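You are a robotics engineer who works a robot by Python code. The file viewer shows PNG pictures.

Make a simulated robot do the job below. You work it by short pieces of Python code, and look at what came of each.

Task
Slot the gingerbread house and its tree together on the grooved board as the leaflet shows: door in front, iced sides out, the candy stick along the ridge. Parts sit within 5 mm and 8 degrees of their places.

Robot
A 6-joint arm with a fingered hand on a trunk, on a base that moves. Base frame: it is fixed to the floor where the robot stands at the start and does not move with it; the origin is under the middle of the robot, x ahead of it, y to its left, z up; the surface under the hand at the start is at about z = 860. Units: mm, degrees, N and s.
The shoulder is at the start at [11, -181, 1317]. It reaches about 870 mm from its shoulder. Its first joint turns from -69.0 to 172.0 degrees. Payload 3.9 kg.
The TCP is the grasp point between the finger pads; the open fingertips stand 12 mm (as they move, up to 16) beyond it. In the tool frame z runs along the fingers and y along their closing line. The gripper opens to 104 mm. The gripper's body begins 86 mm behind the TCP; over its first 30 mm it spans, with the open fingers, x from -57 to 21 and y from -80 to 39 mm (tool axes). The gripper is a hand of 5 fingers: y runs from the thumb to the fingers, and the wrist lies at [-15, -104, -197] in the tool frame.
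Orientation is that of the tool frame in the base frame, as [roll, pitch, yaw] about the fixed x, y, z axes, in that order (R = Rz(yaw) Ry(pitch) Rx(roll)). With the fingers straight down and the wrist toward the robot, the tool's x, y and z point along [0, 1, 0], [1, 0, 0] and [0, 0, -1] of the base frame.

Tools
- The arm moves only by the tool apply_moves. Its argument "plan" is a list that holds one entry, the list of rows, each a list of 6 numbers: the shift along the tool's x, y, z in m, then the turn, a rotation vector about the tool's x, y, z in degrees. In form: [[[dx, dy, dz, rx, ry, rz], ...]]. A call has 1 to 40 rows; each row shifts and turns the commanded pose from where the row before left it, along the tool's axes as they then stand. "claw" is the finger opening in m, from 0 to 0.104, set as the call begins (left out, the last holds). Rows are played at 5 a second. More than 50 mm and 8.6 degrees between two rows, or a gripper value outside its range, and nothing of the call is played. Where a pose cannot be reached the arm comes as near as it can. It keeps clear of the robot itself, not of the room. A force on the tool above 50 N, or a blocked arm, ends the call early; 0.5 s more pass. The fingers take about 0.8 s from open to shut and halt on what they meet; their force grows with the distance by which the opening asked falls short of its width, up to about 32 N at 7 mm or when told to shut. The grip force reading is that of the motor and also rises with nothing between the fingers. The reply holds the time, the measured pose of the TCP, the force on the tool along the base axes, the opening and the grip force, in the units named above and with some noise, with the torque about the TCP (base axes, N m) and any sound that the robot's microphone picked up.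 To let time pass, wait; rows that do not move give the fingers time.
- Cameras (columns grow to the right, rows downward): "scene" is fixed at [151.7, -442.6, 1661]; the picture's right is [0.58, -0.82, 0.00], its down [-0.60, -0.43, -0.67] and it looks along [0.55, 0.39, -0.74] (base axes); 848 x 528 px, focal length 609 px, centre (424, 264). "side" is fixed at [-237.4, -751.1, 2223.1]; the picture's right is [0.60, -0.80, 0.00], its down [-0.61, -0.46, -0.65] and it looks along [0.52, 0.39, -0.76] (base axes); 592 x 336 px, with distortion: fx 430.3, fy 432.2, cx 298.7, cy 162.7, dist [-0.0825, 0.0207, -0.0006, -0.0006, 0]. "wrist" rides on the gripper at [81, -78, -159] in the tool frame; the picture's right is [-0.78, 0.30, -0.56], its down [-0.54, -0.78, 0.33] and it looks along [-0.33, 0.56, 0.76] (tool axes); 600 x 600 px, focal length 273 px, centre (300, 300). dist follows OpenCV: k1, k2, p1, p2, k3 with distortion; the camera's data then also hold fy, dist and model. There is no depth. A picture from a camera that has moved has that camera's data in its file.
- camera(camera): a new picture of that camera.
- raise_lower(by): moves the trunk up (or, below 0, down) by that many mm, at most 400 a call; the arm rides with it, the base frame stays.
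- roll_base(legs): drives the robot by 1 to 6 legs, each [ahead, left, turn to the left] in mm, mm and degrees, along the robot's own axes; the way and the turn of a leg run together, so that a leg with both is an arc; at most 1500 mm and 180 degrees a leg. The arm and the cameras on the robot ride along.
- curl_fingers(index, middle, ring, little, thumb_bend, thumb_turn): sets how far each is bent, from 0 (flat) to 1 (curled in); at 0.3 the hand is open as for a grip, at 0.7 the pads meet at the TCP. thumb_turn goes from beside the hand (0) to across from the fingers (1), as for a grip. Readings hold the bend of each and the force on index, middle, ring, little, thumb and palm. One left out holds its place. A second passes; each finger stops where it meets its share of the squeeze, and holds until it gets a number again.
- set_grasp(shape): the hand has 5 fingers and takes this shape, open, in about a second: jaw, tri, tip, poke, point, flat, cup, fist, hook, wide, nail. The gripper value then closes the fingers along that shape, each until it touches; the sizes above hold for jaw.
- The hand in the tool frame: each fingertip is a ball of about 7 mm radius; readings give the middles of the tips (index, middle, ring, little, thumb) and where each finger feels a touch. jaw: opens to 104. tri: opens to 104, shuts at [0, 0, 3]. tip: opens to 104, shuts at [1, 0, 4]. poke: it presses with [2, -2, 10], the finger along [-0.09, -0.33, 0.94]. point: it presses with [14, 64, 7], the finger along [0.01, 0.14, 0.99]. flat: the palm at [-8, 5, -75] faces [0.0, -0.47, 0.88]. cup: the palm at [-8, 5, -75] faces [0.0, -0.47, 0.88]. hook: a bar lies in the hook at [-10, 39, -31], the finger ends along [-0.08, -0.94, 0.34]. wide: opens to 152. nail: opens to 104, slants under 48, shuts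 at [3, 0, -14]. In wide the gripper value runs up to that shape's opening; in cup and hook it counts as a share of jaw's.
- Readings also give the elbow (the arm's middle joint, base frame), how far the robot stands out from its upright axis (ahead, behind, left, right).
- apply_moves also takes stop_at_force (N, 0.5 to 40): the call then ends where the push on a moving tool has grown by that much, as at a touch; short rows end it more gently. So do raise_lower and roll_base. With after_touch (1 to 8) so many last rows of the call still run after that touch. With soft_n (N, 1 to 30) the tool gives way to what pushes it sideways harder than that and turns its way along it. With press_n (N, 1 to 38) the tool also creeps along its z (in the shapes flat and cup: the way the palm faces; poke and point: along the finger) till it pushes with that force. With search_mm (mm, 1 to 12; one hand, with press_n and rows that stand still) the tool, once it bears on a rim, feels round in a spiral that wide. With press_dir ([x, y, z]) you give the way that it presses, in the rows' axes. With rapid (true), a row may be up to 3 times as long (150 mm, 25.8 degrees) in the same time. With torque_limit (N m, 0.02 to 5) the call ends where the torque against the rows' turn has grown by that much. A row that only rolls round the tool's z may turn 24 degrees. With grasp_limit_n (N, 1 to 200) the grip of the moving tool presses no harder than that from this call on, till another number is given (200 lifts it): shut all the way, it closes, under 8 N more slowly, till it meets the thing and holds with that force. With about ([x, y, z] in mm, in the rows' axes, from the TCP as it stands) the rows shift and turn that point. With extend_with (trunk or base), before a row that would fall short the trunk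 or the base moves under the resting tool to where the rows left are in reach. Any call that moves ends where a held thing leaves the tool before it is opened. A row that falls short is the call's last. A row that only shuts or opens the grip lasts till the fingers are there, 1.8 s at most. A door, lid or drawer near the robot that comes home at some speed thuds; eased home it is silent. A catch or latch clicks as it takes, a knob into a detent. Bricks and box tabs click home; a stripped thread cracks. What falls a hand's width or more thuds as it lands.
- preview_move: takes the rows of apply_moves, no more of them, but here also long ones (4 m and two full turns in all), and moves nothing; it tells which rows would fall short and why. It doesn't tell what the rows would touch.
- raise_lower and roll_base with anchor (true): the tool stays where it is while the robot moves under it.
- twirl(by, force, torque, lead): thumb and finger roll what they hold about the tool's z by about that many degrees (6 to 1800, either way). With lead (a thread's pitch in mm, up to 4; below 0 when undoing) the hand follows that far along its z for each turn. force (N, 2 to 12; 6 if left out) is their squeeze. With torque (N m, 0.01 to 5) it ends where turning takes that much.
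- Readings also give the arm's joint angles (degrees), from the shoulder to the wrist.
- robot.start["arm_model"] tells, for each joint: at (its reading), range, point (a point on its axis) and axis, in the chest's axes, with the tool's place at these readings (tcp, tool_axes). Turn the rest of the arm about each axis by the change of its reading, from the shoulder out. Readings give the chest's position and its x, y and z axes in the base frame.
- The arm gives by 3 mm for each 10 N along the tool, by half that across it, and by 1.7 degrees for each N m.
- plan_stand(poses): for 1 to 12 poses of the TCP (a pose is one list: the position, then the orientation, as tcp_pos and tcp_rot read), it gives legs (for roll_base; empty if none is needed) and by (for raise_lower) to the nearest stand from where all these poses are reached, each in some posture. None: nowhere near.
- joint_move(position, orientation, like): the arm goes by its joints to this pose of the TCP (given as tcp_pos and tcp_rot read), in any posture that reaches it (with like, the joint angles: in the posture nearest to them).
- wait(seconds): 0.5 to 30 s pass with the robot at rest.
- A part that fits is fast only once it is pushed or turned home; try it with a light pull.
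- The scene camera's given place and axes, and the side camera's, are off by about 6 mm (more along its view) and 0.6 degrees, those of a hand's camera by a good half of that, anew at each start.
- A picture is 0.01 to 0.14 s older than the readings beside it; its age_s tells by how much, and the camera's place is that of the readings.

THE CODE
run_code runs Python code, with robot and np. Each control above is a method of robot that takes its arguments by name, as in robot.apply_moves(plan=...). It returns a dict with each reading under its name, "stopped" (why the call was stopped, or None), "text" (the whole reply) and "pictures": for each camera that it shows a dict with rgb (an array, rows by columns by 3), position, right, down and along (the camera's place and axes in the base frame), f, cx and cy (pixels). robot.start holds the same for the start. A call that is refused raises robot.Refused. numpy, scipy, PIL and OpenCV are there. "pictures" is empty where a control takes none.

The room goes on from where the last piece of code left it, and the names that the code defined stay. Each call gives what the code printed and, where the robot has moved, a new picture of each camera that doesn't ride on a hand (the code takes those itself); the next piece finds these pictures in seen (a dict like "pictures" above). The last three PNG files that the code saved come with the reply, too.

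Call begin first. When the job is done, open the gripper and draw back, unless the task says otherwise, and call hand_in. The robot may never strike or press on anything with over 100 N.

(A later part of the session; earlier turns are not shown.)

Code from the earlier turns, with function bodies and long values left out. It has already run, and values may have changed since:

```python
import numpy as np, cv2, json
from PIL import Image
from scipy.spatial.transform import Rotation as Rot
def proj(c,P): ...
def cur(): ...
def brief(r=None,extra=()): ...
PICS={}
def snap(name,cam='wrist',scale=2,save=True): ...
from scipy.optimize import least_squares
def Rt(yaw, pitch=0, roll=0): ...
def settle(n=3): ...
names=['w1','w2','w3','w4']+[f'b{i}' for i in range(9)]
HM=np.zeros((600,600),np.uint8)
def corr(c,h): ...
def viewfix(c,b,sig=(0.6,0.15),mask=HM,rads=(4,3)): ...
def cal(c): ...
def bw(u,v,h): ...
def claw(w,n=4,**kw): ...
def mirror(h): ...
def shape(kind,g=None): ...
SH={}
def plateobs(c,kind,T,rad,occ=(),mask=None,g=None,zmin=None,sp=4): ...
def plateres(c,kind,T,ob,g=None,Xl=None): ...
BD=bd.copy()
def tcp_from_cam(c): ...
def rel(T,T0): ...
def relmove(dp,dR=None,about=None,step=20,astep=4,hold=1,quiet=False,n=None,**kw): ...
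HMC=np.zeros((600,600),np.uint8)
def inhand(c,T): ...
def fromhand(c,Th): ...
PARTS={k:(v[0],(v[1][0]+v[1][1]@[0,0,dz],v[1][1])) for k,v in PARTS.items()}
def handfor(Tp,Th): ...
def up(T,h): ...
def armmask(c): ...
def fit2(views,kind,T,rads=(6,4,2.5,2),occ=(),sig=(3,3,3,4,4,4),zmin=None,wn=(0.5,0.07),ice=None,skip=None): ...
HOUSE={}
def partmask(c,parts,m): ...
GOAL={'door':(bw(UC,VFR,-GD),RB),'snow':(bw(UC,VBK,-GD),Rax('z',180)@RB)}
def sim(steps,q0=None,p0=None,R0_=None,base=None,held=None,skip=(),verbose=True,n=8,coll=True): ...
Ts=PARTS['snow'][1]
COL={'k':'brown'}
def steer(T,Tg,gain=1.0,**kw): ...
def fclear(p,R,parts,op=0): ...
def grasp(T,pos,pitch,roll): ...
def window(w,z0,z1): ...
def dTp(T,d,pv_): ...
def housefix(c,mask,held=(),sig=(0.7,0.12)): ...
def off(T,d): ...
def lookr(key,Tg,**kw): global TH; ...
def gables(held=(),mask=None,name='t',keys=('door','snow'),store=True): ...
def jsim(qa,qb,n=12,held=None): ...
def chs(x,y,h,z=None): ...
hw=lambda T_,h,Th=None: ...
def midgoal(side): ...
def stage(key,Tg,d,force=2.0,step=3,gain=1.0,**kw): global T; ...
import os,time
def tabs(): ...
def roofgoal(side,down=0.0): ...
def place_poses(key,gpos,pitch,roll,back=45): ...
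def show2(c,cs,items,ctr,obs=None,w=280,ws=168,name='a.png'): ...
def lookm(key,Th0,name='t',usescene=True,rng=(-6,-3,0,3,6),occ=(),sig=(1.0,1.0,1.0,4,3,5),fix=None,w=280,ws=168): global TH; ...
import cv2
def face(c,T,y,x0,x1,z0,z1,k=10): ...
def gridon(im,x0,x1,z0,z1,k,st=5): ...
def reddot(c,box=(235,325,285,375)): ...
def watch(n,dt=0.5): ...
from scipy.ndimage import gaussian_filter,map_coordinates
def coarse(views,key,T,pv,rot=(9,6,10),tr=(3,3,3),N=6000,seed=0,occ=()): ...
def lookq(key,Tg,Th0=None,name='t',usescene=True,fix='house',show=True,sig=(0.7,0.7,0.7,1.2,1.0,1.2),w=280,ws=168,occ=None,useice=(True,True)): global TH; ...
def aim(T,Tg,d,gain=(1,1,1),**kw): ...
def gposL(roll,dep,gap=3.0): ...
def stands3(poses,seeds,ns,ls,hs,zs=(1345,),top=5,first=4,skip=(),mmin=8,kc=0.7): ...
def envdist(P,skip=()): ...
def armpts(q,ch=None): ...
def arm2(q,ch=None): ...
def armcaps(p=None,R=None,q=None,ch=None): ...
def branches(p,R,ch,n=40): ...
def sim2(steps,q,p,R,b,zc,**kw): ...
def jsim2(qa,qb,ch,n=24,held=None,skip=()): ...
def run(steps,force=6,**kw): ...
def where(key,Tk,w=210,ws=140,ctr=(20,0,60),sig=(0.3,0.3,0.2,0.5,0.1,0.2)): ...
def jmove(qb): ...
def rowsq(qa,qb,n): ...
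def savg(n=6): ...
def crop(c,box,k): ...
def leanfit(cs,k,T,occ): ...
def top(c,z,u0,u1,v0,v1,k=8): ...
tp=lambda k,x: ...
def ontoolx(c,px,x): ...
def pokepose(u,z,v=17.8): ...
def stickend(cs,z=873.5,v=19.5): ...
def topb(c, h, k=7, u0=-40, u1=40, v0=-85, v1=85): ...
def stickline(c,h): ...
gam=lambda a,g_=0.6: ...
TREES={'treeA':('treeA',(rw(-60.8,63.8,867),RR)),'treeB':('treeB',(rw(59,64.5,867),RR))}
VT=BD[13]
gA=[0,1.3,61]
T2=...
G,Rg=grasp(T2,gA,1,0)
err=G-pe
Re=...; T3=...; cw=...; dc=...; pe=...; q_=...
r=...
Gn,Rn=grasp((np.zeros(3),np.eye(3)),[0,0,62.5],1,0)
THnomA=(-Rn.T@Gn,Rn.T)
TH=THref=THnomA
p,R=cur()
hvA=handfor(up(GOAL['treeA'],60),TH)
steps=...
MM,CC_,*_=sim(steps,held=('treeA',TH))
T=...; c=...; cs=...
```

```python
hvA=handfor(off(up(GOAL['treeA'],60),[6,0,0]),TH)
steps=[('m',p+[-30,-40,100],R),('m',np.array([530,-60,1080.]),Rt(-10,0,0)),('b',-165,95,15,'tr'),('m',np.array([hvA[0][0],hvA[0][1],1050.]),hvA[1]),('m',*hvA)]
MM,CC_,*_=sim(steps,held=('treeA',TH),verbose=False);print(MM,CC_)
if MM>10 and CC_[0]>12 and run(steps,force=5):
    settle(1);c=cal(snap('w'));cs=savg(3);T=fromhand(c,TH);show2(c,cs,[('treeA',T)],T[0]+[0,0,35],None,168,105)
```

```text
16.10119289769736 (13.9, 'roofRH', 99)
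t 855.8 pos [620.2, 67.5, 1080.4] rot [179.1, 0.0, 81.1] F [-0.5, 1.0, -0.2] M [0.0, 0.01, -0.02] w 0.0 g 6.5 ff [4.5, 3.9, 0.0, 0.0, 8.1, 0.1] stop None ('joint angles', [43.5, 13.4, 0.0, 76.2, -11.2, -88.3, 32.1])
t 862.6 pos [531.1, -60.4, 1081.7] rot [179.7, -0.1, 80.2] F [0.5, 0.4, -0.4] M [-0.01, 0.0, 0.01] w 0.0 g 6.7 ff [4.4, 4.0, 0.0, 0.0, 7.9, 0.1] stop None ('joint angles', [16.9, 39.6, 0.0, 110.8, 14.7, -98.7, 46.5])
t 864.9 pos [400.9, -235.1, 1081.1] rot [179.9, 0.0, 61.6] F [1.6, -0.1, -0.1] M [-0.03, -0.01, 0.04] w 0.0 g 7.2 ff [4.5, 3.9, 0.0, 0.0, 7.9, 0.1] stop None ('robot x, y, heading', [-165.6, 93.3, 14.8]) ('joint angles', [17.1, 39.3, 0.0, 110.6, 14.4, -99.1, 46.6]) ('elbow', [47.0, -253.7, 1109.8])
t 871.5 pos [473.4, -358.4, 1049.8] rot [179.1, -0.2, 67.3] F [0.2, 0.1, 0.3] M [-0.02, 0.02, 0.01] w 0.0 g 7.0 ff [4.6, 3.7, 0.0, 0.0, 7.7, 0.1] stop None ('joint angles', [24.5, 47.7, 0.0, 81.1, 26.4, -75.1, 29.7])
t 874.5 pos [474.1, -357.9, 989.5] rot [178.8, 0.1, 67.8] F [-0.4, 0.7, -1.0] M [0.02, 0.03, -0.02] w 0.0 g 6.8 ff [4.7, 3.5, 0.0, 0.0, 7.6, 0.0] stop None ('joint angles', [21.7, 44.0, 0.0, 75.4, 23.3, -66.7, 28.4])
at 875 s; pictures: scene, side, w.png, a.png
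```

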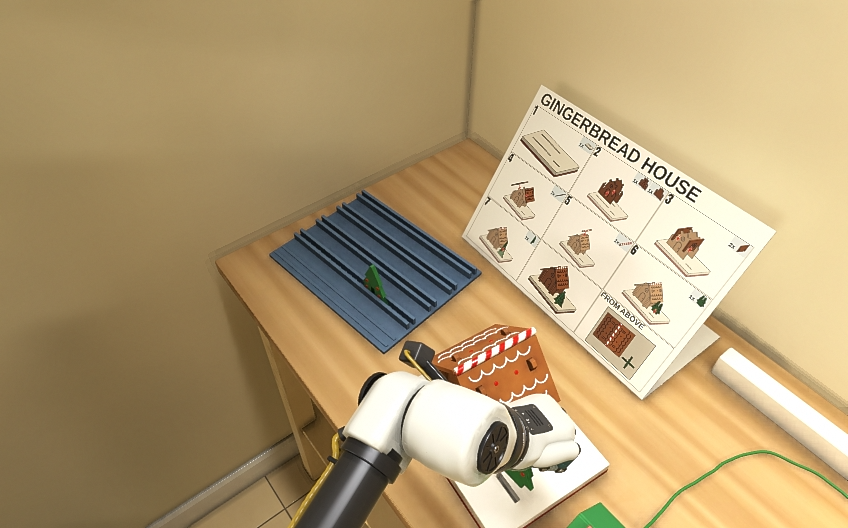

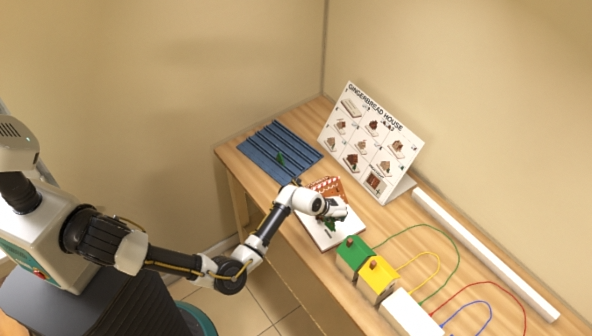

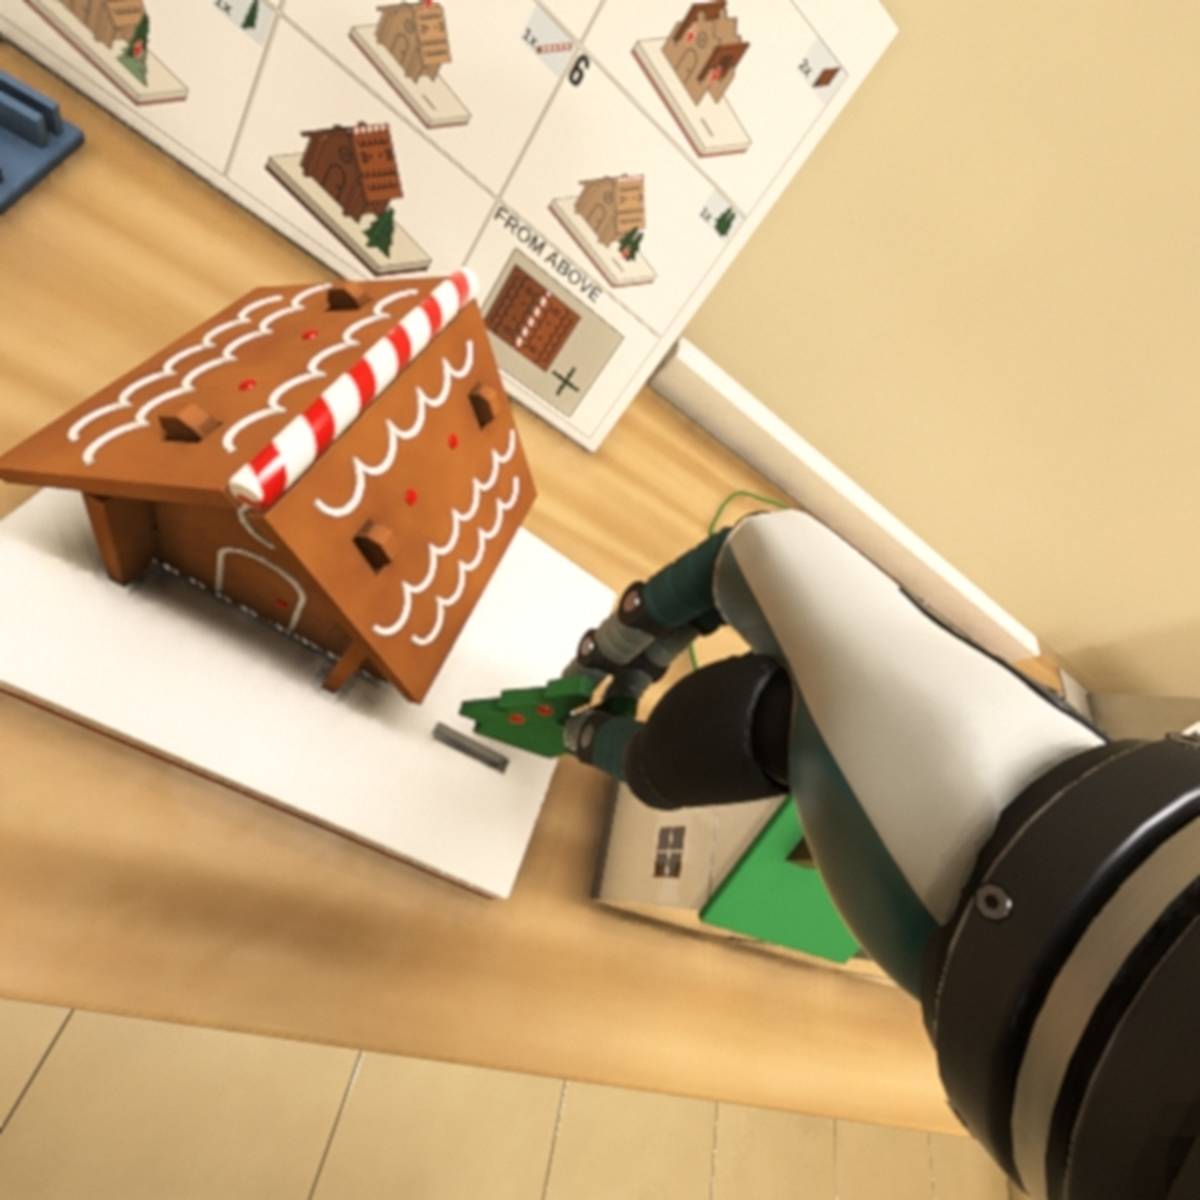

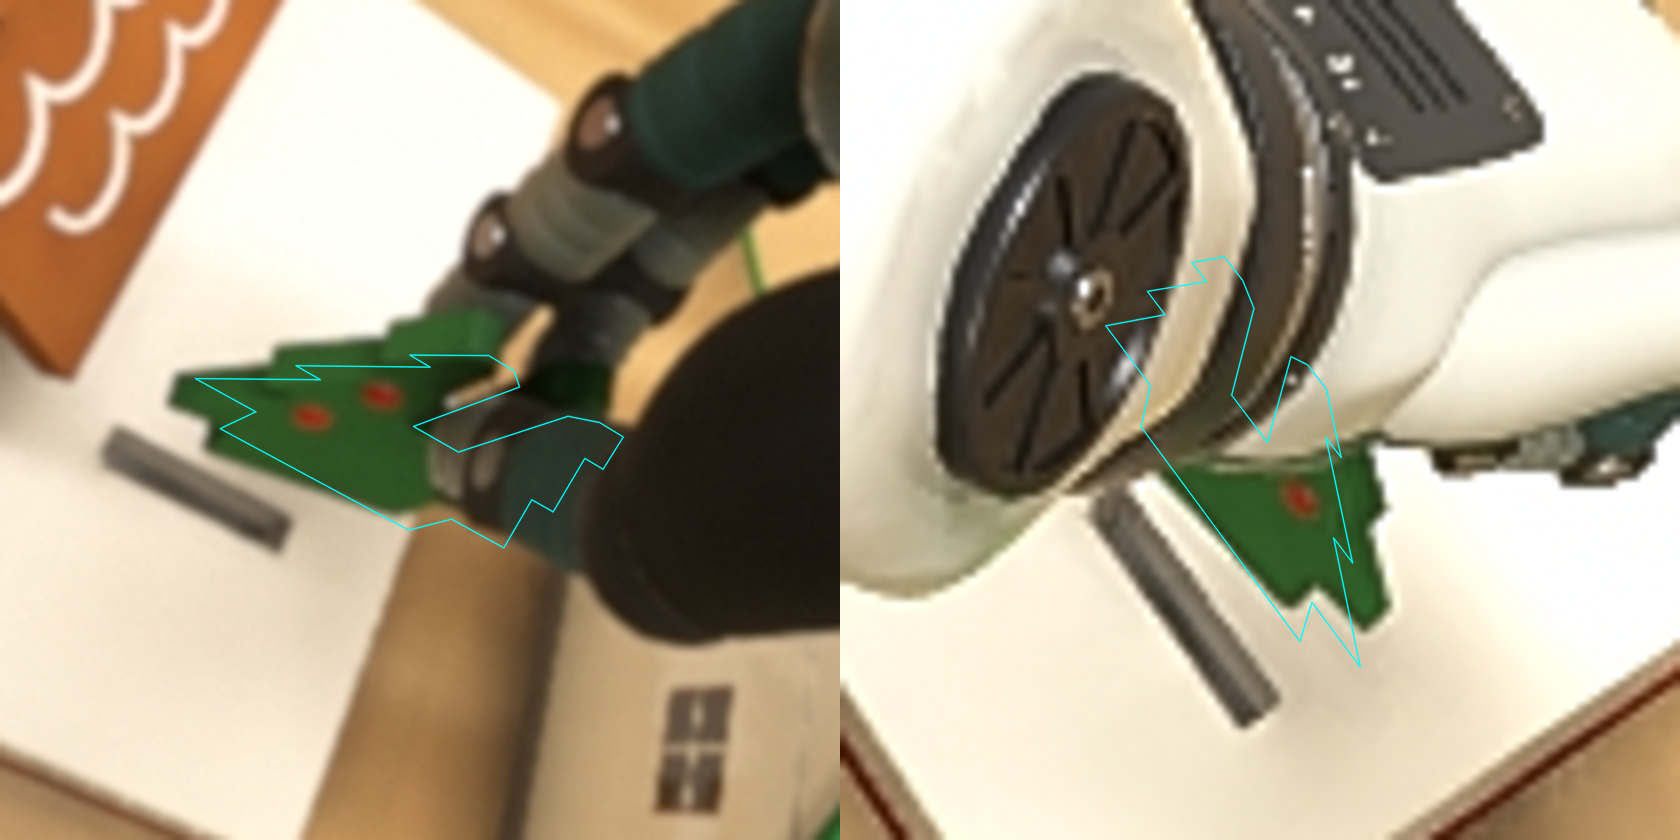

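```python
DOTS={'treeA':np.array([(x*s,-4.6,z) for x,z in ((12.6,49.9),(15,33.0)) for s in (-1,1)]),'treeB':np.array([(x*s,-4.6,z) for x,z in ((12.6,34.9),(15,18.0)) for s in (-1,1)])}
def reddots(c,ctr,w=70):
    x0,y0=int(max(ctr[0]-w,0)),int(max(ctr[1]-w,0));a=c['rgb'][y0:y0+2*w,x0:x0+2*w].astype(float);grn=((a[...,1]>1.15*a[...,0])&(a[...,1]>1.3*a[...,2]))
    m=(a[...,0]>1.25*a[...,1])&(a[...,0]>1.6*a[...,2])&(a[...,0]>40);n,lab,st,ce=cv2.connectedComponentsWithStats(m.astype(np.uint8));out=[]
    for i in range(1,n):
        if not 3<=st[i][4]<=90: continue
        k=(lab==i).astype(np.uint8);ring=(cv2.dilate(k,np.ones((7,7),np.uint8))>0)&~(cv2.dilate(k,np.ones((3,3),np.uint8))>0)
        if grn[ring].mean()>0.7: out.append(ce[i]+[x0,y0])
    return np.array(out).reshape(-1,2)
def darkmask(c):
    return None
def fittree(views,key,T0,pv,sig=(2,1,1.5,4,4,5),occ=(),zmin=None,shapefn=None,s0=(),ssig=(),starts=None):
    COL['k']='green';sig=np.r_[sig,ssig];best=None;ns=len(s0)
    dets=[reddots(c,proj(c,T0[0]+T0[1]@[0,0,40])[0]) for c,m in views]
    for st in starts or [(0,0,0),(-3,0,6),(3,0,6),(-3,0,-6),(3,0,-6)]:
        d=np.r_[st[0],0,0,st[1],0,st[2],np.zeros(ns)].astype(float)
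        for it,rad in enumerate((None,4,3,2,2)):
            if shapefn: shapefn(np.array(s0)+d[6:])
            Tc=dTp(T0,d,pv);pairs=[]
            for (c,m),D in zip(views,dets):
                side=1 if ((np.array(c['position'])-Tc[0])@Tc[1])[1]<0 else -1;Xl=DOTS[key]*[1,side,1];uv=proj(c,Tc[0]+Xl@Tc[1].T)
                for q in D:
                    j=np.linalg.norm(uv-q,axis=1).argmin()
                    if np.linalg.norm(uv[j]-q)<(10 if it==0 else 4): pairs.append((c,Xl[j],q))
            obs=[plateobs(c,key,Tc,rad if i==0 else max(2,rad*.7),occ,m,zmin=zmin,sp=2) for i,(c,m) in enumerate(views)] if rad else []
            def f(d):
                if shapefn: shapefn(np.array(s0)+d[6:])
                Tc=dTp(T0,d,pv)
                return np.concatenate([plateres(v[0],key,Tc,o)/0.45 for v,o in zip(views,obs) if len(o[0])]+[(proj(c,Tc[0]+Tc[1]@x)[0]-q)/0.3 for c,x,q in pairs]+[d/sig])
            s_=least_squares(f,d,loss='cauchy',f_scale=1.5);d=s_.x
        sc=np.exp(-0.5*s_.fun[:-len(d)]**2).sum()-0.5*(s_.fun[-len(d):]**2).sum()
        if best is None or sc>best[0]: best=(sc,d,obs,len(s_.fun)-len(d),len(pairs))
    sc,d,obs,n,npair=best
    if shapefn: shapefn(np.array(s0)+d[6:])
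    return dTp(T0,d,pv),obs,(round(sc),n,npair),d
def shA(s): SH['treeA']=[mirror([(s[0],s[3]),(s[0],s[2]),(s[1],s[2]),(20.3,39.3),(24.7,39.3),(14,61.8),(17.5,61.8),(11.8,73.7),(7.5,73.7),(4.3,70.5),(4.3,41.3)])]
def bfix(c,held=()):
    COL['k']='brown';c2,d=housefix(c,HMC,held);COL['k']='green';return c2,d
def smask(cs,k=0.72):
    m=np.zeros(cs['rgb'].shape[:2],np.uint8)
    for i,(a,b,r) in enumerate(armcaps()):
        r=r*k if i in (7,8,10) else r
        for s in np.linspace(0,1,10):
            X=a+(b-a)*s;z=(X-cs['position'])@cs['along']
            if z>r+10: uv=proj(cs,X)[0];cv2.circle(m,(int(uv[0]),int(uv[1])),int(cs['f']*r/z+1),1,-1)
    return m
cw,d=bfix(c,[('treeA',fromhand(c,TH))]);print(d);T0=fromhand(cw,THnomA);pv=(tcp_from_cam(cw)[0]-T0[0])@T0[1]
t0=time.time();T,obs,q_,dd=fittree([(cw,HMC),(cs,smask(cs))],'treeA',T0,pv,shapefn=shA,s0=(20,31.5,15,0),ssig=(1,1,1,1));print(q_,dd,time.time()-t0,rel(T,GOAL['treeA']))
show2(cw,cs,[('treeA',T)],T[0]+[0,0,25],obs,140,84)
```

```text
[ 2.15 -2.7  -0.43 -0.36 -0.37 -0.17]
(61, 114, 2) [-3.71  0.15 -5.24 -0.89 -0.85  8.86  0.96 -4.04  0.46  0.72] 5.908188343048096 [ 2.89  0.18 55.63 -1.25 -0.82  9.09]
at 875 s; pictures: a.png
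```

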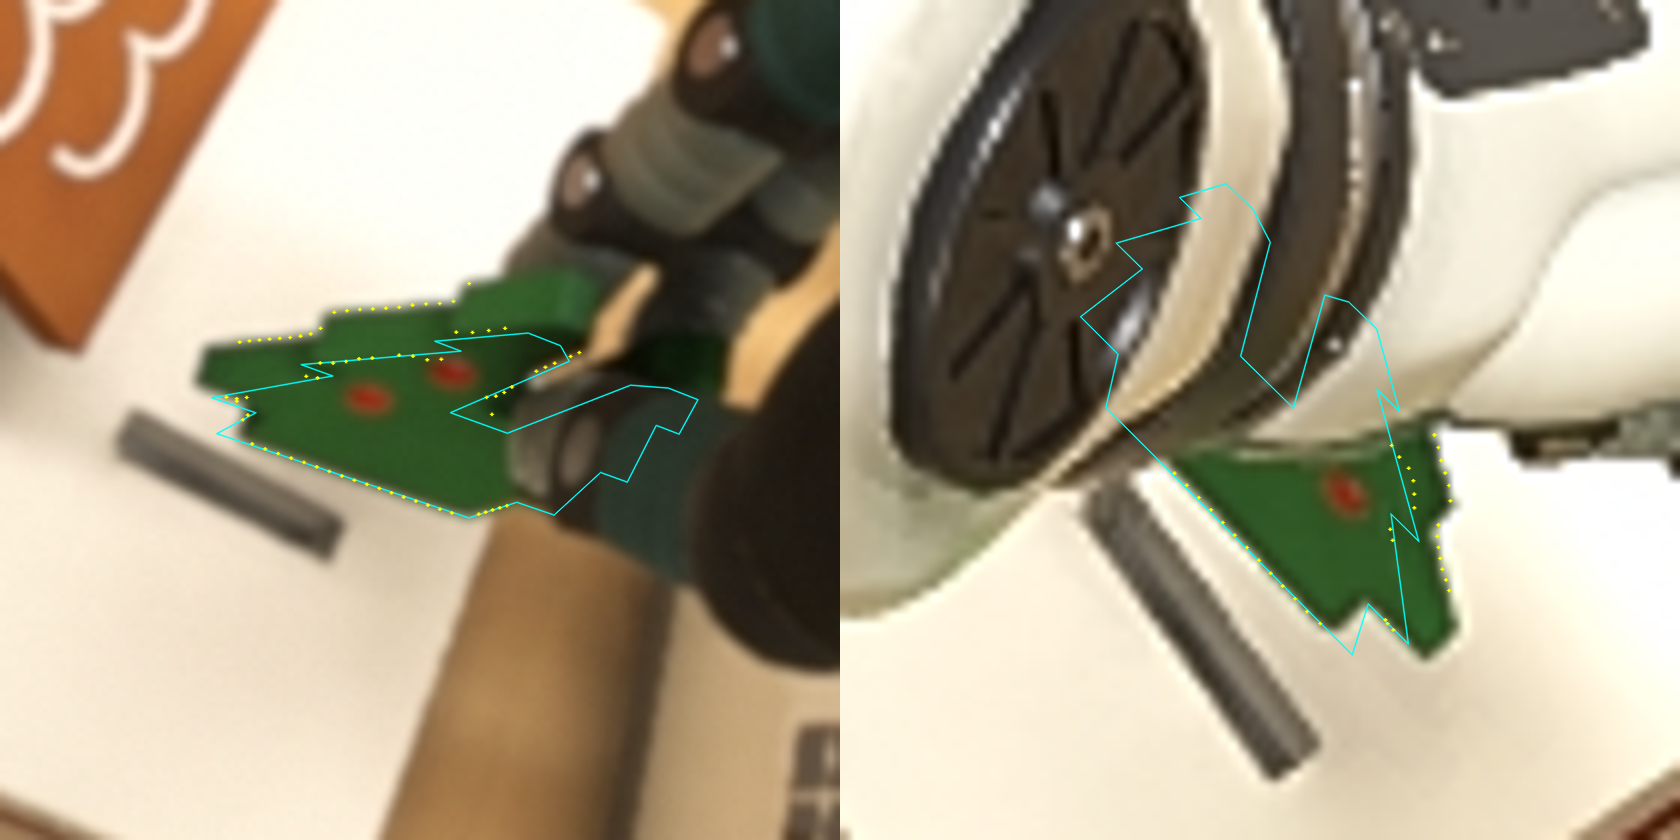

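```python
from scipy.ndimage import maximum_filter,binary_dilation,binary_erosion
def render(c,loop,T,box,k=6,t=7.0):
    x0,y0,x1,y1=box;im=np.zeros(((y1-y0)*k,(x1-x0)*k),np.uint8)
    P=[(proj(c,T[0]+np.c_[loop[:,0],0*loop[:,0]+y,loop[:,1]]@T[1].T)-[x0-.5,y0-.5])*k-.5 for y in (-t/2,t/2)];P=[np.round(p*16).astype(np.int32) for p in P]
    for p in P: cv2.fillPoly(im,[p],255,cv2.LINE_8,4)
    n=len(loop)
    for i in range(n): j=(i+1)%n;cv2.fillConvexPoly(im,np.array([P[0][i],P[0][j],P[1][j],P[1][i]]),255,cv2.LINE_8,4)
    return cv2.resize(im.astype(np.float32)/255,(x1-x0,y1-y0),interpolation=cv2.INTER_AREA)
def silprep(c,ctr,mask,w=60):
    uv=proj(c,ctr)[0];H,W=c['rgb'].shape[:2];box=(int(max(uv[0]-w,0)),int(max(uv[1]-w,0)),int(min(uv[0]+w,W)),int(min(uv[1]+w,H)))
    a=c['rgb'][box[1]:box[3],box[0]:box[2]].astype(float);grn=(a[...,1]>1.3*a[...,0])&(a[...,1]>1.45*a[...,2]);wh=(a[...,2]>135)&(a[...,2]>0.74*a[...,0])
    wh=binary_erosion(wh,iterations=1);bg=gaussian_filter(a[...,0]*wh,2)/(gaussian_filter(wh*1.,2)+1e-6);fg=gaussian_filter(a[...,0]*binary_erosion(grn),2.5)/(gaussian_filter(binary_erosion(grn)*1.,2.5)+1e-6)
    ok=binary_dilation(grn,np.ones((3,3)),3)&binary_dilation(wh,np.ones((3,3)),4)&(mask[box[1]:box[3],box[0]:box[2]]==0)&(bg>fg+60)
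    other=~binary_dilation(grn,np.ones((3,3)),2)&~binary_dilation(wh,np.ones((3,3)),3);ok&=~binary_dilation(other,np.ones((3,3)),2)
    return box,np.clip((bg-a[...,0])/np.maximum(bg-fg,1),0,1),ok
def fitsil(views,key,T0,pv,sig=(2,1,1.5,4,4,5),shapefn=None,s0=(),ssig=(),d0=None,extra=(),blur=(0.9,0.55)):
    sig=np.r_[sig,ssig];ns=len(s0);ctr=T0[0]+T0[1]@[0,0,35];pre=[silprep(c,ctr,m) for c,m in views];d=np.zeros(6+ns) if d0 is None else np.array(d0,float)
    dets=[reddots(c,proj(c,ctr)[0]) for c,m in views]
    ex=[[render(c,shape(k2)[0],T2,p[0]) for k2,T2 in extra] for (c,m),p in zip(views,pre)]
    for it,bl in enumerate((2.2,1.0,1.0)):
        Tc=dTp(T0,d,pv);pairs=[]
        for (c,m),D in zip(views,dets):
            side=1 if ((np.array(c['position'])-Tc[0])@Tc[1])[1]<0 else -1;Xl=DOTS[key]*[1,side,1];uv=proj(c,Tc[0]+Xl@Tc[1].T)
            for q in D:
                j=np.linalg.norm(uv-q,axis=1).argmin()
                if np.linalg.norm(uv[j]-q)<(8 if it==0 else 3): pairs.append((c,Xl[j],q))
        def f(d):
            if shapefn: shapefn(np.array(s0)+d[6:])
            Tc=dTp(T0,d,pv);out=[]
            for i,((c,m),(box,al,ok)) in enumerate(zip(views,pre)):
                r_=render(c,shape(key)[0],Tc,box)
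                for e_ in ex[i]: r_=np.maximum(r_,e_)
                out.append((gaussian_filter(r_,blur[i]*bl)-al)[ok]/0.22)
            return np.concatenate(out+[(proj(c,Tc[0]+Tc[1]@x)[0]-q)/0.3 for c,x,q in pairs]+[d/sig])
        def jac(d): return np.stack([(f(d+0.3*e)-f(d-0.3*e))/0.6 for e in np.eye(len(d))],1)
        s_=least_squares(f,d,jac,loss='soft_l1',f_scale=1.0,max_nfev=12,xtol=1e-3);d=s_.x
    r_=f(d);n=[int(p[2].sum()) for p in pre];rms=[round(float(np.sqrt(np.mean(x**2))*0.22),3) if len(x) else 0 for x in np.split(r_,np.cumsum(n))[:len(n)]]
    return dTp(T0,d,pv),pre,(n,rms,len(pairs)),d
def showsil(views,key,T,pre,extra=(),k=7):
    ims=[]
    for (c,m),(box,al,ok) in zip(views,pre):
        a=cv2.resize(c['rgb'][box[1]:box[3],box[0]:box[2]],None,fx=k,fy=k,interpolation=cv2.INTER_CUBIC);a=gam(a,0.75)
        okk=cv2.resize(ok.astype(np.uint8),None,fx=k,fy=k,interpolation=cv2.INTER_NEAREST);cn,_=cv2.findContours(okk,cv2.RETR_LIST,cv2.CHAIN_APPROX_NONE);cv2.drawContours(a,cn,-1,(120,120,255),1)
        for k2,T2 in [(key,T)]+list(extra):
            lp=shape(k2)[0]
            for y,col in ((3.5,(255,0,255)),(-3.5,(0,255,255))):
                P=(proj(c,T2[0]+np.c_[lp[:,0],0*lp[:,0]+y,lp[:,1]]@T2[1].T)-[box[0]-.5,box[1]-.5])*k;cv2.polylines(a,[np.round(P*16).astype(np.int32)],True,col,1,cv2.LINE_AA,4)
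        b=np.zeros((120*k,120*k,3),np.uint8);b[:len(a),:a.shape[1]]=a;ims.append(b)
    Image.fromarray(np.hstack(ims)).save('a.png')
def shA(s): SH['treeA']=[mirror([(s[0]-s[4],s[3]),(s[0],s[3]+s[4]),(s[0],s[2]),(s[1],s[2]),(20.3,39.3),(24.7,39.3),(14,61.8),(17.5,61.8),(11.8,73.7),(7.5,73.7),(4.3,70.5),(4.3,41.3)])]
def boardfix(c,held=()):
    COL['k']='brown';d,e=viewfix(c,BD,sig=(0.7,0.1),mask=partmask(c,list(HOUSE.values())+list(held),HMC));COL['k']='green';return corr(c,d),d
cw,d=boardfix(c,[('treeA',T)]);print(d);T0=fromhand(cw,THnomA);pv=(tcp_from_cam(cw)[0]-T0[0])@T0[1];views=[(cw,HMC),(cs,smask(cs,0.6))]
t0=time.time();T,pre,q_,dd=fitsil(views,'treeA',T0,pv,shapefn=shA,s0=(20,31.5,15,0,2.5),ssig=(1.5,1,1,1.5,1),d0=[-3,0,-2,0,0,8,0,0,0,0,0]);print(q_,dd,time.time()-t0,rel(T,GOAL['treeA']))
showsil(views,'treeA',T,pre)
```

```text
[ 0.23 -0.36 -0.25  0.02  0.01  0.02]
([657, 501], [0.095, 0.241], 2) [-3.39 -1.27 -0.36 -1.09 -0.15  8.97 -0.47 -0.65  0.55  1.82 -0.81] 1.6632776260375977 [ 2.67 -1.6  59.36 -0.89 -0.24  9.14]
at 875 s; pictures: a.png
```

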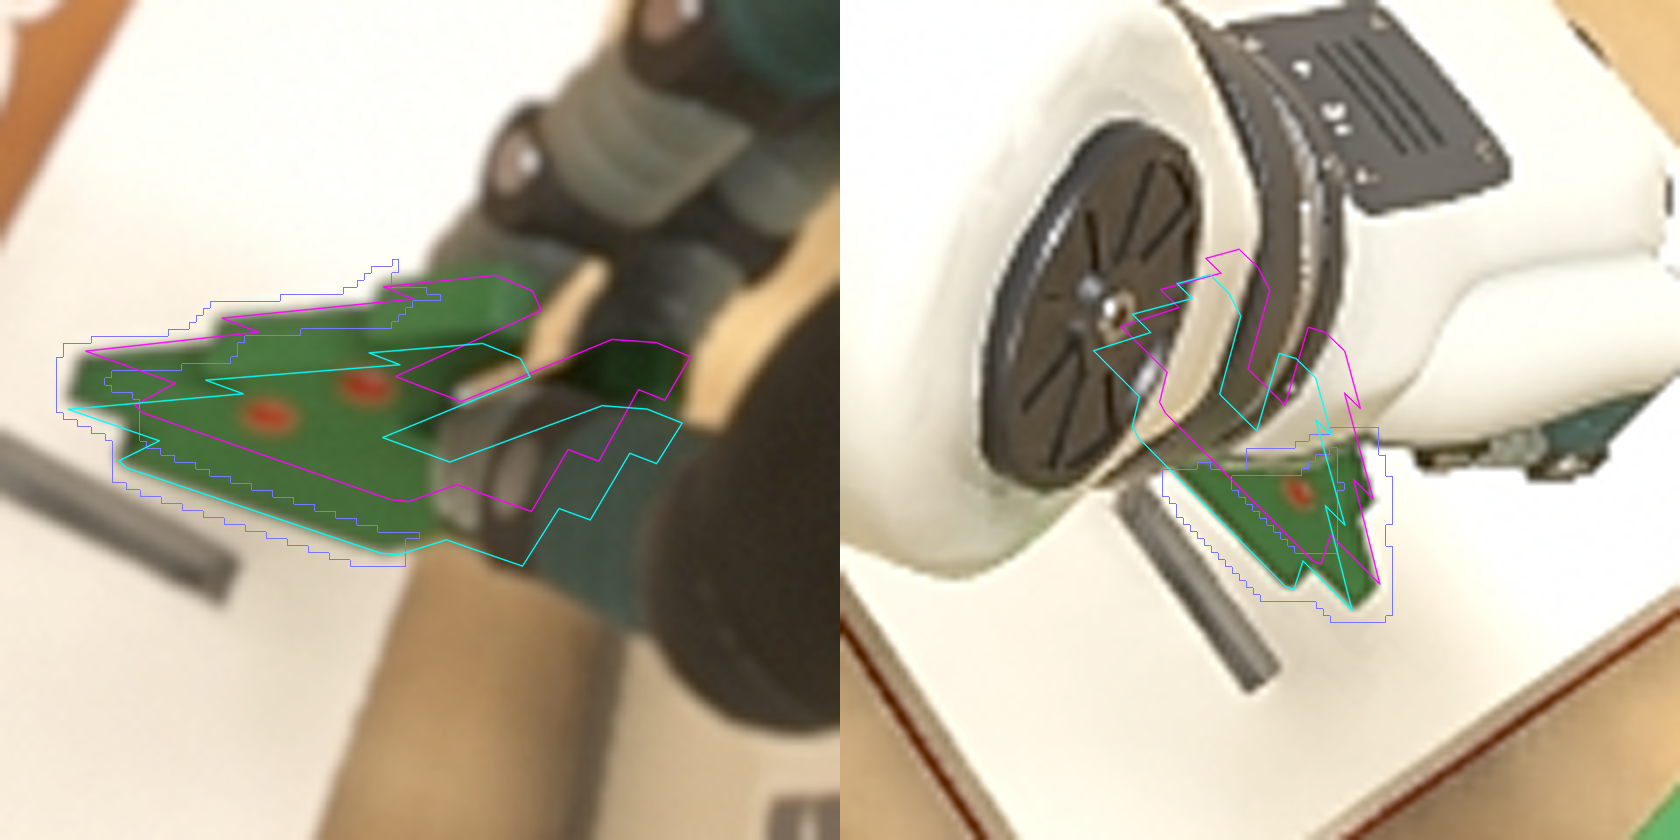

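```python
import inspect
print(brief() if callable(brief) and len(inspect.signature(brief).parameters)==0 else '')
```

```text
at 875 s; pictures: none, as the robot has not moved
```

```python
def measA(T0,key='treeA',extra=(),sig=(2,1,1.5,4,4,5),show=True):
    global cw,cs
    c=cal(snap('w',save=False));cw,dd=boardfix(c,[('treeA',T0)] if key=='treeA' else [('treeA',HOUSE_TA),('treeB',T0)])
    cs=savg(5);views=[(cw,HMC),(cs,smask(cs,0.6))]
    pv=(cur()[0]-T0[0])@T0[1]
    Tn,pre,qq,d=fitsil(views,key,T0,pv,sig=sig,extra=extra)
    print('boardfix',np.round(dd,2),'fit',qq,'d',d.round(2));print('rel goal',rel(Tn,GOAL[key]).round(2))
    if show: showsil(views,key,Tn,pre,extra)
    return Tn,views,pre
print(rel(T,GOAL['treeA']).round(2))
TH=inhand(cw,T)
Tg=up(GOAL['treeA'],40)
p1,R1=handfor(Tg,(cur()[1].T@(T[0]-cur()[0]),cur()[1].T@T[1]))
print(p1,Rot.from_matrix(R1).as_euler('xyz',degrees=True))
print(fclear(p1,R1,HOUSE), fclear(p1-[0,0,40],R1,HOUSE))
print(sim([('m',p1,R1),('m',p1-[0,0,41],R1)]))
```

```text
[ 2.67 -1.6  59.36 -0.89 -0.24  9.14]
[ 475.09 -355.95  970.25] [177.93  -0.21  58.66]
(39.9, 'roofR', 1) (30.3, 'roofR', 1)
m [ 475. -356.  970.] q [22, 39, 71, 13, -66, 37] margin 49 clear (26.2, 'decor', 5)
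m [ 475. -356.  929.] q [22, 36, 65, 11, -59, 37] margin 50 clear (21.2, 'decor', 6)
(np.float64(48.85369466889183), (21.2, 'decor', 6), array([ 22.46,  36.77,   0.  ,  65.71,  11.25, -59.69,  37.34]), array([ 475.09, -355.95,  929.25]), array([[ 0.52,  0.85,  0.03],
       [ 0.85, -0.52, -0.02],
       [ 0.  ,  0.04, -1.  ]]))
at 875 s; pictures: none, as the robot has not moved
```

```python
r=steer(T,up(GOAL['treeA'],35),step=8,astep=3,hold=3,stop_at_force=3);brief(r)
c=cal(snap('w',save=False));cw,dd=boardfix(c,[('treeA',up(GOAL['treeA'],35))])
T=fromhand(cw,TH);print('pred',rel(T,GOAL['treeA']).round(2))
T,views,pre=measA(T)
```

```text
t 876.8 pos [475.6, -354.8, 966.7] rot [177.8, -0.1, 58.9] F [0.4, 0.5, 0.0] M [0.0, 0.01, -0.03] w 0.5 g 6.6 ff [4.7, 4.0, 0.0, 0.0, 8.2, 0.0] stop None
pred [-0.44 -0.62 35.38 -0.04 -0.12  0.2 ]
boardfix [-0.9   0.67 -0.35 -0.04 -0.06  0.01] fit ([386, 288], [0.118, 0.331], 2) d [ 0.72  0.71 -0.92  0.56  1.01  1.45]
rel goal [-0.82  0.63 34.5   0.52  0.89  1.66]
at 877 s; pictures: scene, side, a.png
```

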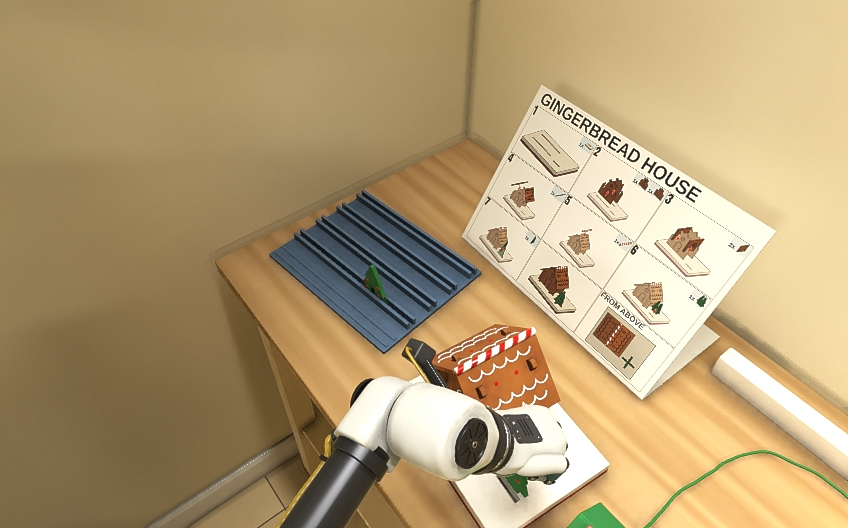

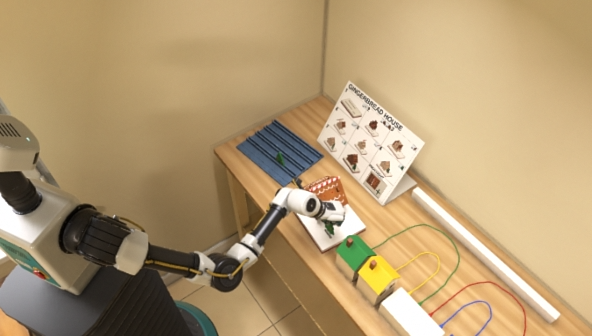

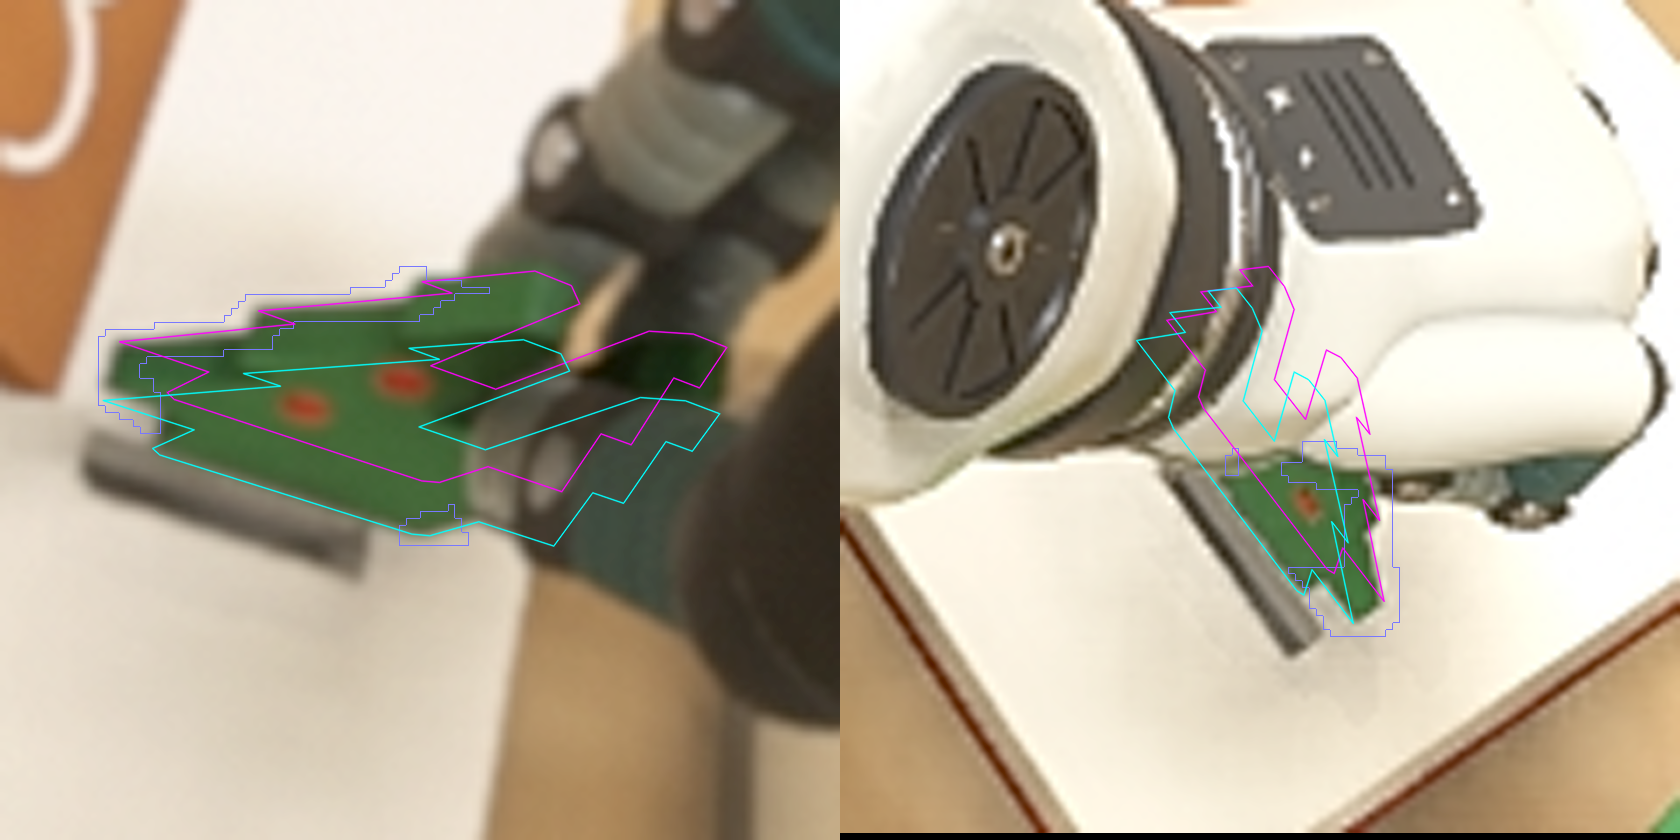

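```python
Tm=dTp(T,np.r_[0.2,-0.5,0.4,-0.2,-0.4,-0.6],np.zeros(3))
print(rel(Tm,GOAL['treeA']).round(2))
TH=inhand(cw,Tm)
r=steer(Tm,up(GOAL['treeA'],17),step=5,astep=3,hold=3,stop_at_force=2.8);brief(r)
c=cal(snap('w',save=False));cw,dd=boardfix(c,[('treeA',up(GOAL['treeA'],17))])
T=fromhand(cw,TH);print('pred',rel(T,GOAL['treeA']).round(2))
T,views,pre=measA(T)
def showg(views,T,key='treeA',extra=(),k=7,w=120):
    ims=[]
    for (c,m) in views:
        uv=proj(c,T[0]+T[1]@[0,0,30])[0];x0=int(np.clip(uv[0]-w/2,0,c['rgb'].shape[1]-w));y0=int(np.clip(uv[1]-w/2,0,c['rgb'].shape[0]-w));box=(x0,y0,x0+w,y0+w)
        a=gam(crop(c,box,k),0.75);raw=a.copy()
        def pl(X,col):
            P=(proj(c,np.array(X))-[box[0]-.5,box[1]-.5])*k;cv2.polylines(a,[np.round(P*16).astype(np.int32)],True,col,1,cv2.LINE_AA,4)
        pl([bw(181.6,VT-4.35,0),bw(224,VT-4.35,0),bw(224,VT+4.35,0),bw(181.6,VT+4.35,0)],(255,0,0))
        for k2,T2 in [(key,T)]+list(extra):
            lp=shape(k2)[0]
            for y,col in ((3.5,(255,0,255)),(-3.5,(0,255,255))): pl(T2[0]+np.c_[lp[:,0],0*lp[:,0]+y,lp[:,1]]@T2[1].T,col)
        ims.append(np.vstack([a,raw]))
    Image.fromarray(np.hstack(ims)).save('a.png')
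showg(views,T)
```

```text
[-0.6   0.14 34.89  0.32  0.49  1.06]
Traceback (most recent call last):
  File "code194", line 3, in <module>
    TH=inhand(cw,Tm)
  File "code29", line 5, in inhand
    p,R=tcp_from_cam(c);return (R.T@(T[0]-p),R.T@T[1])
        ~~~~~~~~~~~~^^^
  File "code27", line 7, in tcp_from_cam
    R=camR(c)@Rot.from_rotvec(np.radians(HE[3:])).as_matrix().T;pos=c['position']-R@HE[:3];Rt_=R@Qm.T;return pos-Rt_@Tm,Rt_
                                                                                                                 ~~~^~~
ValueError: setting an array element with a sequence. The requested array has an inhomogeneous shape after 2 dimensions. The detected shape was (2, 3) + inhomogeneous part.
at 877 s; pictures: none, as the robot has not moved
```

```python
Tmid=Tm
import linecache,re
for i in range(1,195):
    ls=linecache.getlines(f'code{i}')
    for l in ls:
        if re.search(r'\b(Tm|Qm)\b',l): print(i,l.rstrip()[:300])
```

```text
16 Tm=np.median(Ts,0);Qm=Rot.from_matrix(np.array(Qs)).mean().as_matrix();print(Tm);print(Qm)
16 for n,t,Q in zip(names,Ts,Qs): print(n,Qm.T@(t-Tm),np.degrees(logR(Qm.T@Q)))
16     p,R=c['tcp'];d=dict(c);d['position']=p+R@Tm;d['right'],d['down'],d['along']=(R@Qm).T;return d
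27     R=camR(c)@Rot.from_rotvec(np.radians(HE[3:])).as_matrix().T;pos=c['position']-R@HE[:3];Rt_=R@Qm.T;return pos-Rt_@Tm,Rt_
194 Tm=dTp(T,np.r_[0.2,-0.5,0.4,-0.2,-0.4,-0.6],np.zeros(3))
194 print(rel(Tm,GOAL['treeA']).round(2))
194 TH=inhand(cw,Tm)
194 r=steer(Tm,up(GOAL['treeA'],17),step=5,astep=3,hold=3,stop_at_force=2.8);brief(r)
at 877 s; pictures: none, as the robot has not moved
```

```python
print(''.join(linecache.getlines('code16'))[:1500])
print(type(Ts),np.array(Ts).shape if not isinstance(Ts,dict) else None)
try:
    print(np.median(Ts,0))
except Exception as e: print(e)
```

```text
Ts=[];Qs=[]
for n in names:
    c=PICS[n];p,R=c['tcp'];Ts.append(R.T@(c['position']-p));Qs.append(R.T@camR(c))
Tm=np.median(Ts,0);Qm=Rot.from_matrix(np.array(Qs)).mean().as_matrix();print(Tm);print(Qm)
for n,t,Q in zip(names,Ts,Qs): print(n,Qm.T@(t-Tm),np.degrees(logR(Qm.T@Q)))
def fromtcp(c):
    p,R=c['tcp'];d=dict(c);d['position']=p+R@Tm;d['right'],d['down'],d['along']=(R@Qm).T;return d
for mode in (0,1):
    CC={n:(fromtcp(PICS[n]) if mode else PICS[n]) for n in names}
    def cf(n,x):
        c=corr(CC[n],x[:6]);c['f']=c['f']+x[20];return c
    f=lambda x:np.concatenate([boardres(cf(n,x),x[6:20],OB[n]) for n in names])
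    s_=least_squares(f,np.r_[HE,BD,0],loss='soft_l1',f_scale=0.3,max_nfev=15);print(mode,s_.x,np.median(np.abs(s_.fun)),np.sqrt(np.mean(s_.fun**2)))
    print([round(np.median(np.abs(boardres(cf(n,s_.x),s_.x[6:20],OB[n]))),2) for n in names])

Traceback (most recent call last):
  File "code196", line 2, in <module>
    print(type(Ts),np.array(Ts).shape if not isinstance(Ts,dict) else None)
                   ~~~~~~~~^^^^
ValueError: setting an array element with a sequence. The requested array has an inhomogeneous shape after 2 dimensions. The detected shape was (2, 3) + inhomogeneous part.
at 877 s; pictures: none, as the robot has not moved
```

```python
print(names if len(str(names))<300 else str(names)[:300])
ts_=[]
for n,c in PICS.items():
    if 'tcp' in c and c['rgb'].shape[0]==600:
        p,R=c['tcp'];ts_.append(R.T@(np.array(c['position'])-p))
ts_=np.array(ts_);print(len(ts_),np.median(ts_,0),ts_.std(0),ts_.mean(0))
try:
    print(np.median([PICS[n]['tcp'][1].T@(PICS[n]['position']-PICS[n]['tcp'][0]) for n in names],0))
except Exception as e: print('names fail',e)
```

```text
['w1', 'w2', 'w3', 'w4', 'b0', 'b1', 'b2', 'b3', 'b4', 'b5', 'b6', 'b7', 'b8']
36 [  81.18  -78.5  -158.61] [1.07 0.88 0.66] [  81.18  -78.36 -158.6 ]
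[  81.09  -78.48 -158.54]
at 877 s; pictures: none, as the robot has not moved
```

```python
Tm=np.median([PICS[n]['tcp'][1].T@(PICS[n]['position']-PICS[n]['tcp'][0]) for n in names],0)
def showg(views,T,key='treeA',extra=(),k=7,w=120):
    ims=[]
    for (c,m) in views:
        uv=proj(c,T[0]+T[1]@[0,0,30])[0];x0=int(np.clip(uv[0]-w/2,0,c['rgb'].shape[1]-w));y0=int(np.clip(uv[1]-w/2,0,c['rgb'].shape[0]-w));box=(x0,y0,x0+w,y0+w)
        a=gam(crop(c,box,k),0.75);raw=a.copy()
        def pl(X,col):
            P=(proj(c,np.array(X))-[box[0]-.5,box[1]-.5])*k;cv2.polylines(a,[np.round(P*16).astype(np.int32)],True,col,1,cv2.LINE_AA,4)
        pl([bw(181.6,VT-4.35,0),bw(224,VT-4.35,0),bw(224,VT+4.35,0),bw(181.6,VT+4.35,0)],(255,0,0))
        for k2,T2 in [(key,T)]+list(extra):
            lp=shape(k2)[0]
            for y,col in ((3.5,(255,0,255)),(-3.5,(0,255,255))): pl(T2[0]+np.c_[lp[:,0],0*lp[:,0]+y,lp[:,1]]@T2[1].T,col)
        ims.append(np.vstack([a,raw]))
    Image.fromarray(np.hstack(ims)).save('a.png')
TH=inhand(cw,Tmid)
r=steer(Tmid,up(GOAL['treeA'],17),step=5,astep=3,hold=3,stop_at_force=2.8);brief(r)
c=cal(snap('w',save=False));cw,dd=boardfix(c,[('treeA',up(GOAL['treeA'],17))])
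T=fromhand(cw,TH);print('pred',rel(T,GOAL['treeA']).round(2))
T,views,pre=measA(T)
showg(views,T)
```

```text
t 878.4 pos [474.9, -356.2, 946.4] rot [178.3, 0.4, 57.5] F [-0.4, -0.2, 0.3] M [-0.01, -0.01, -0.02] w 0.2 g 7.1 ff [4.2, 4.1, 0.0, 0.0, 7.8, 0.0] stop None
pred [ 0.51  0.01 16.6  -0.21  0.11 -0.21]
boardfix [ 0.    0.08  0.01 -0.01 -0.   -0.  ] fit ([350, 324], [0.12, 0.289], 1) d [ 0.05  0.61 -0.68 -1.42 -0.41 -1.28]
rel goal [ 0.98 -0.86 15.93 -1.63 -0.3  -1.48]
at 878 s; pictures: scene, side, a.png
```

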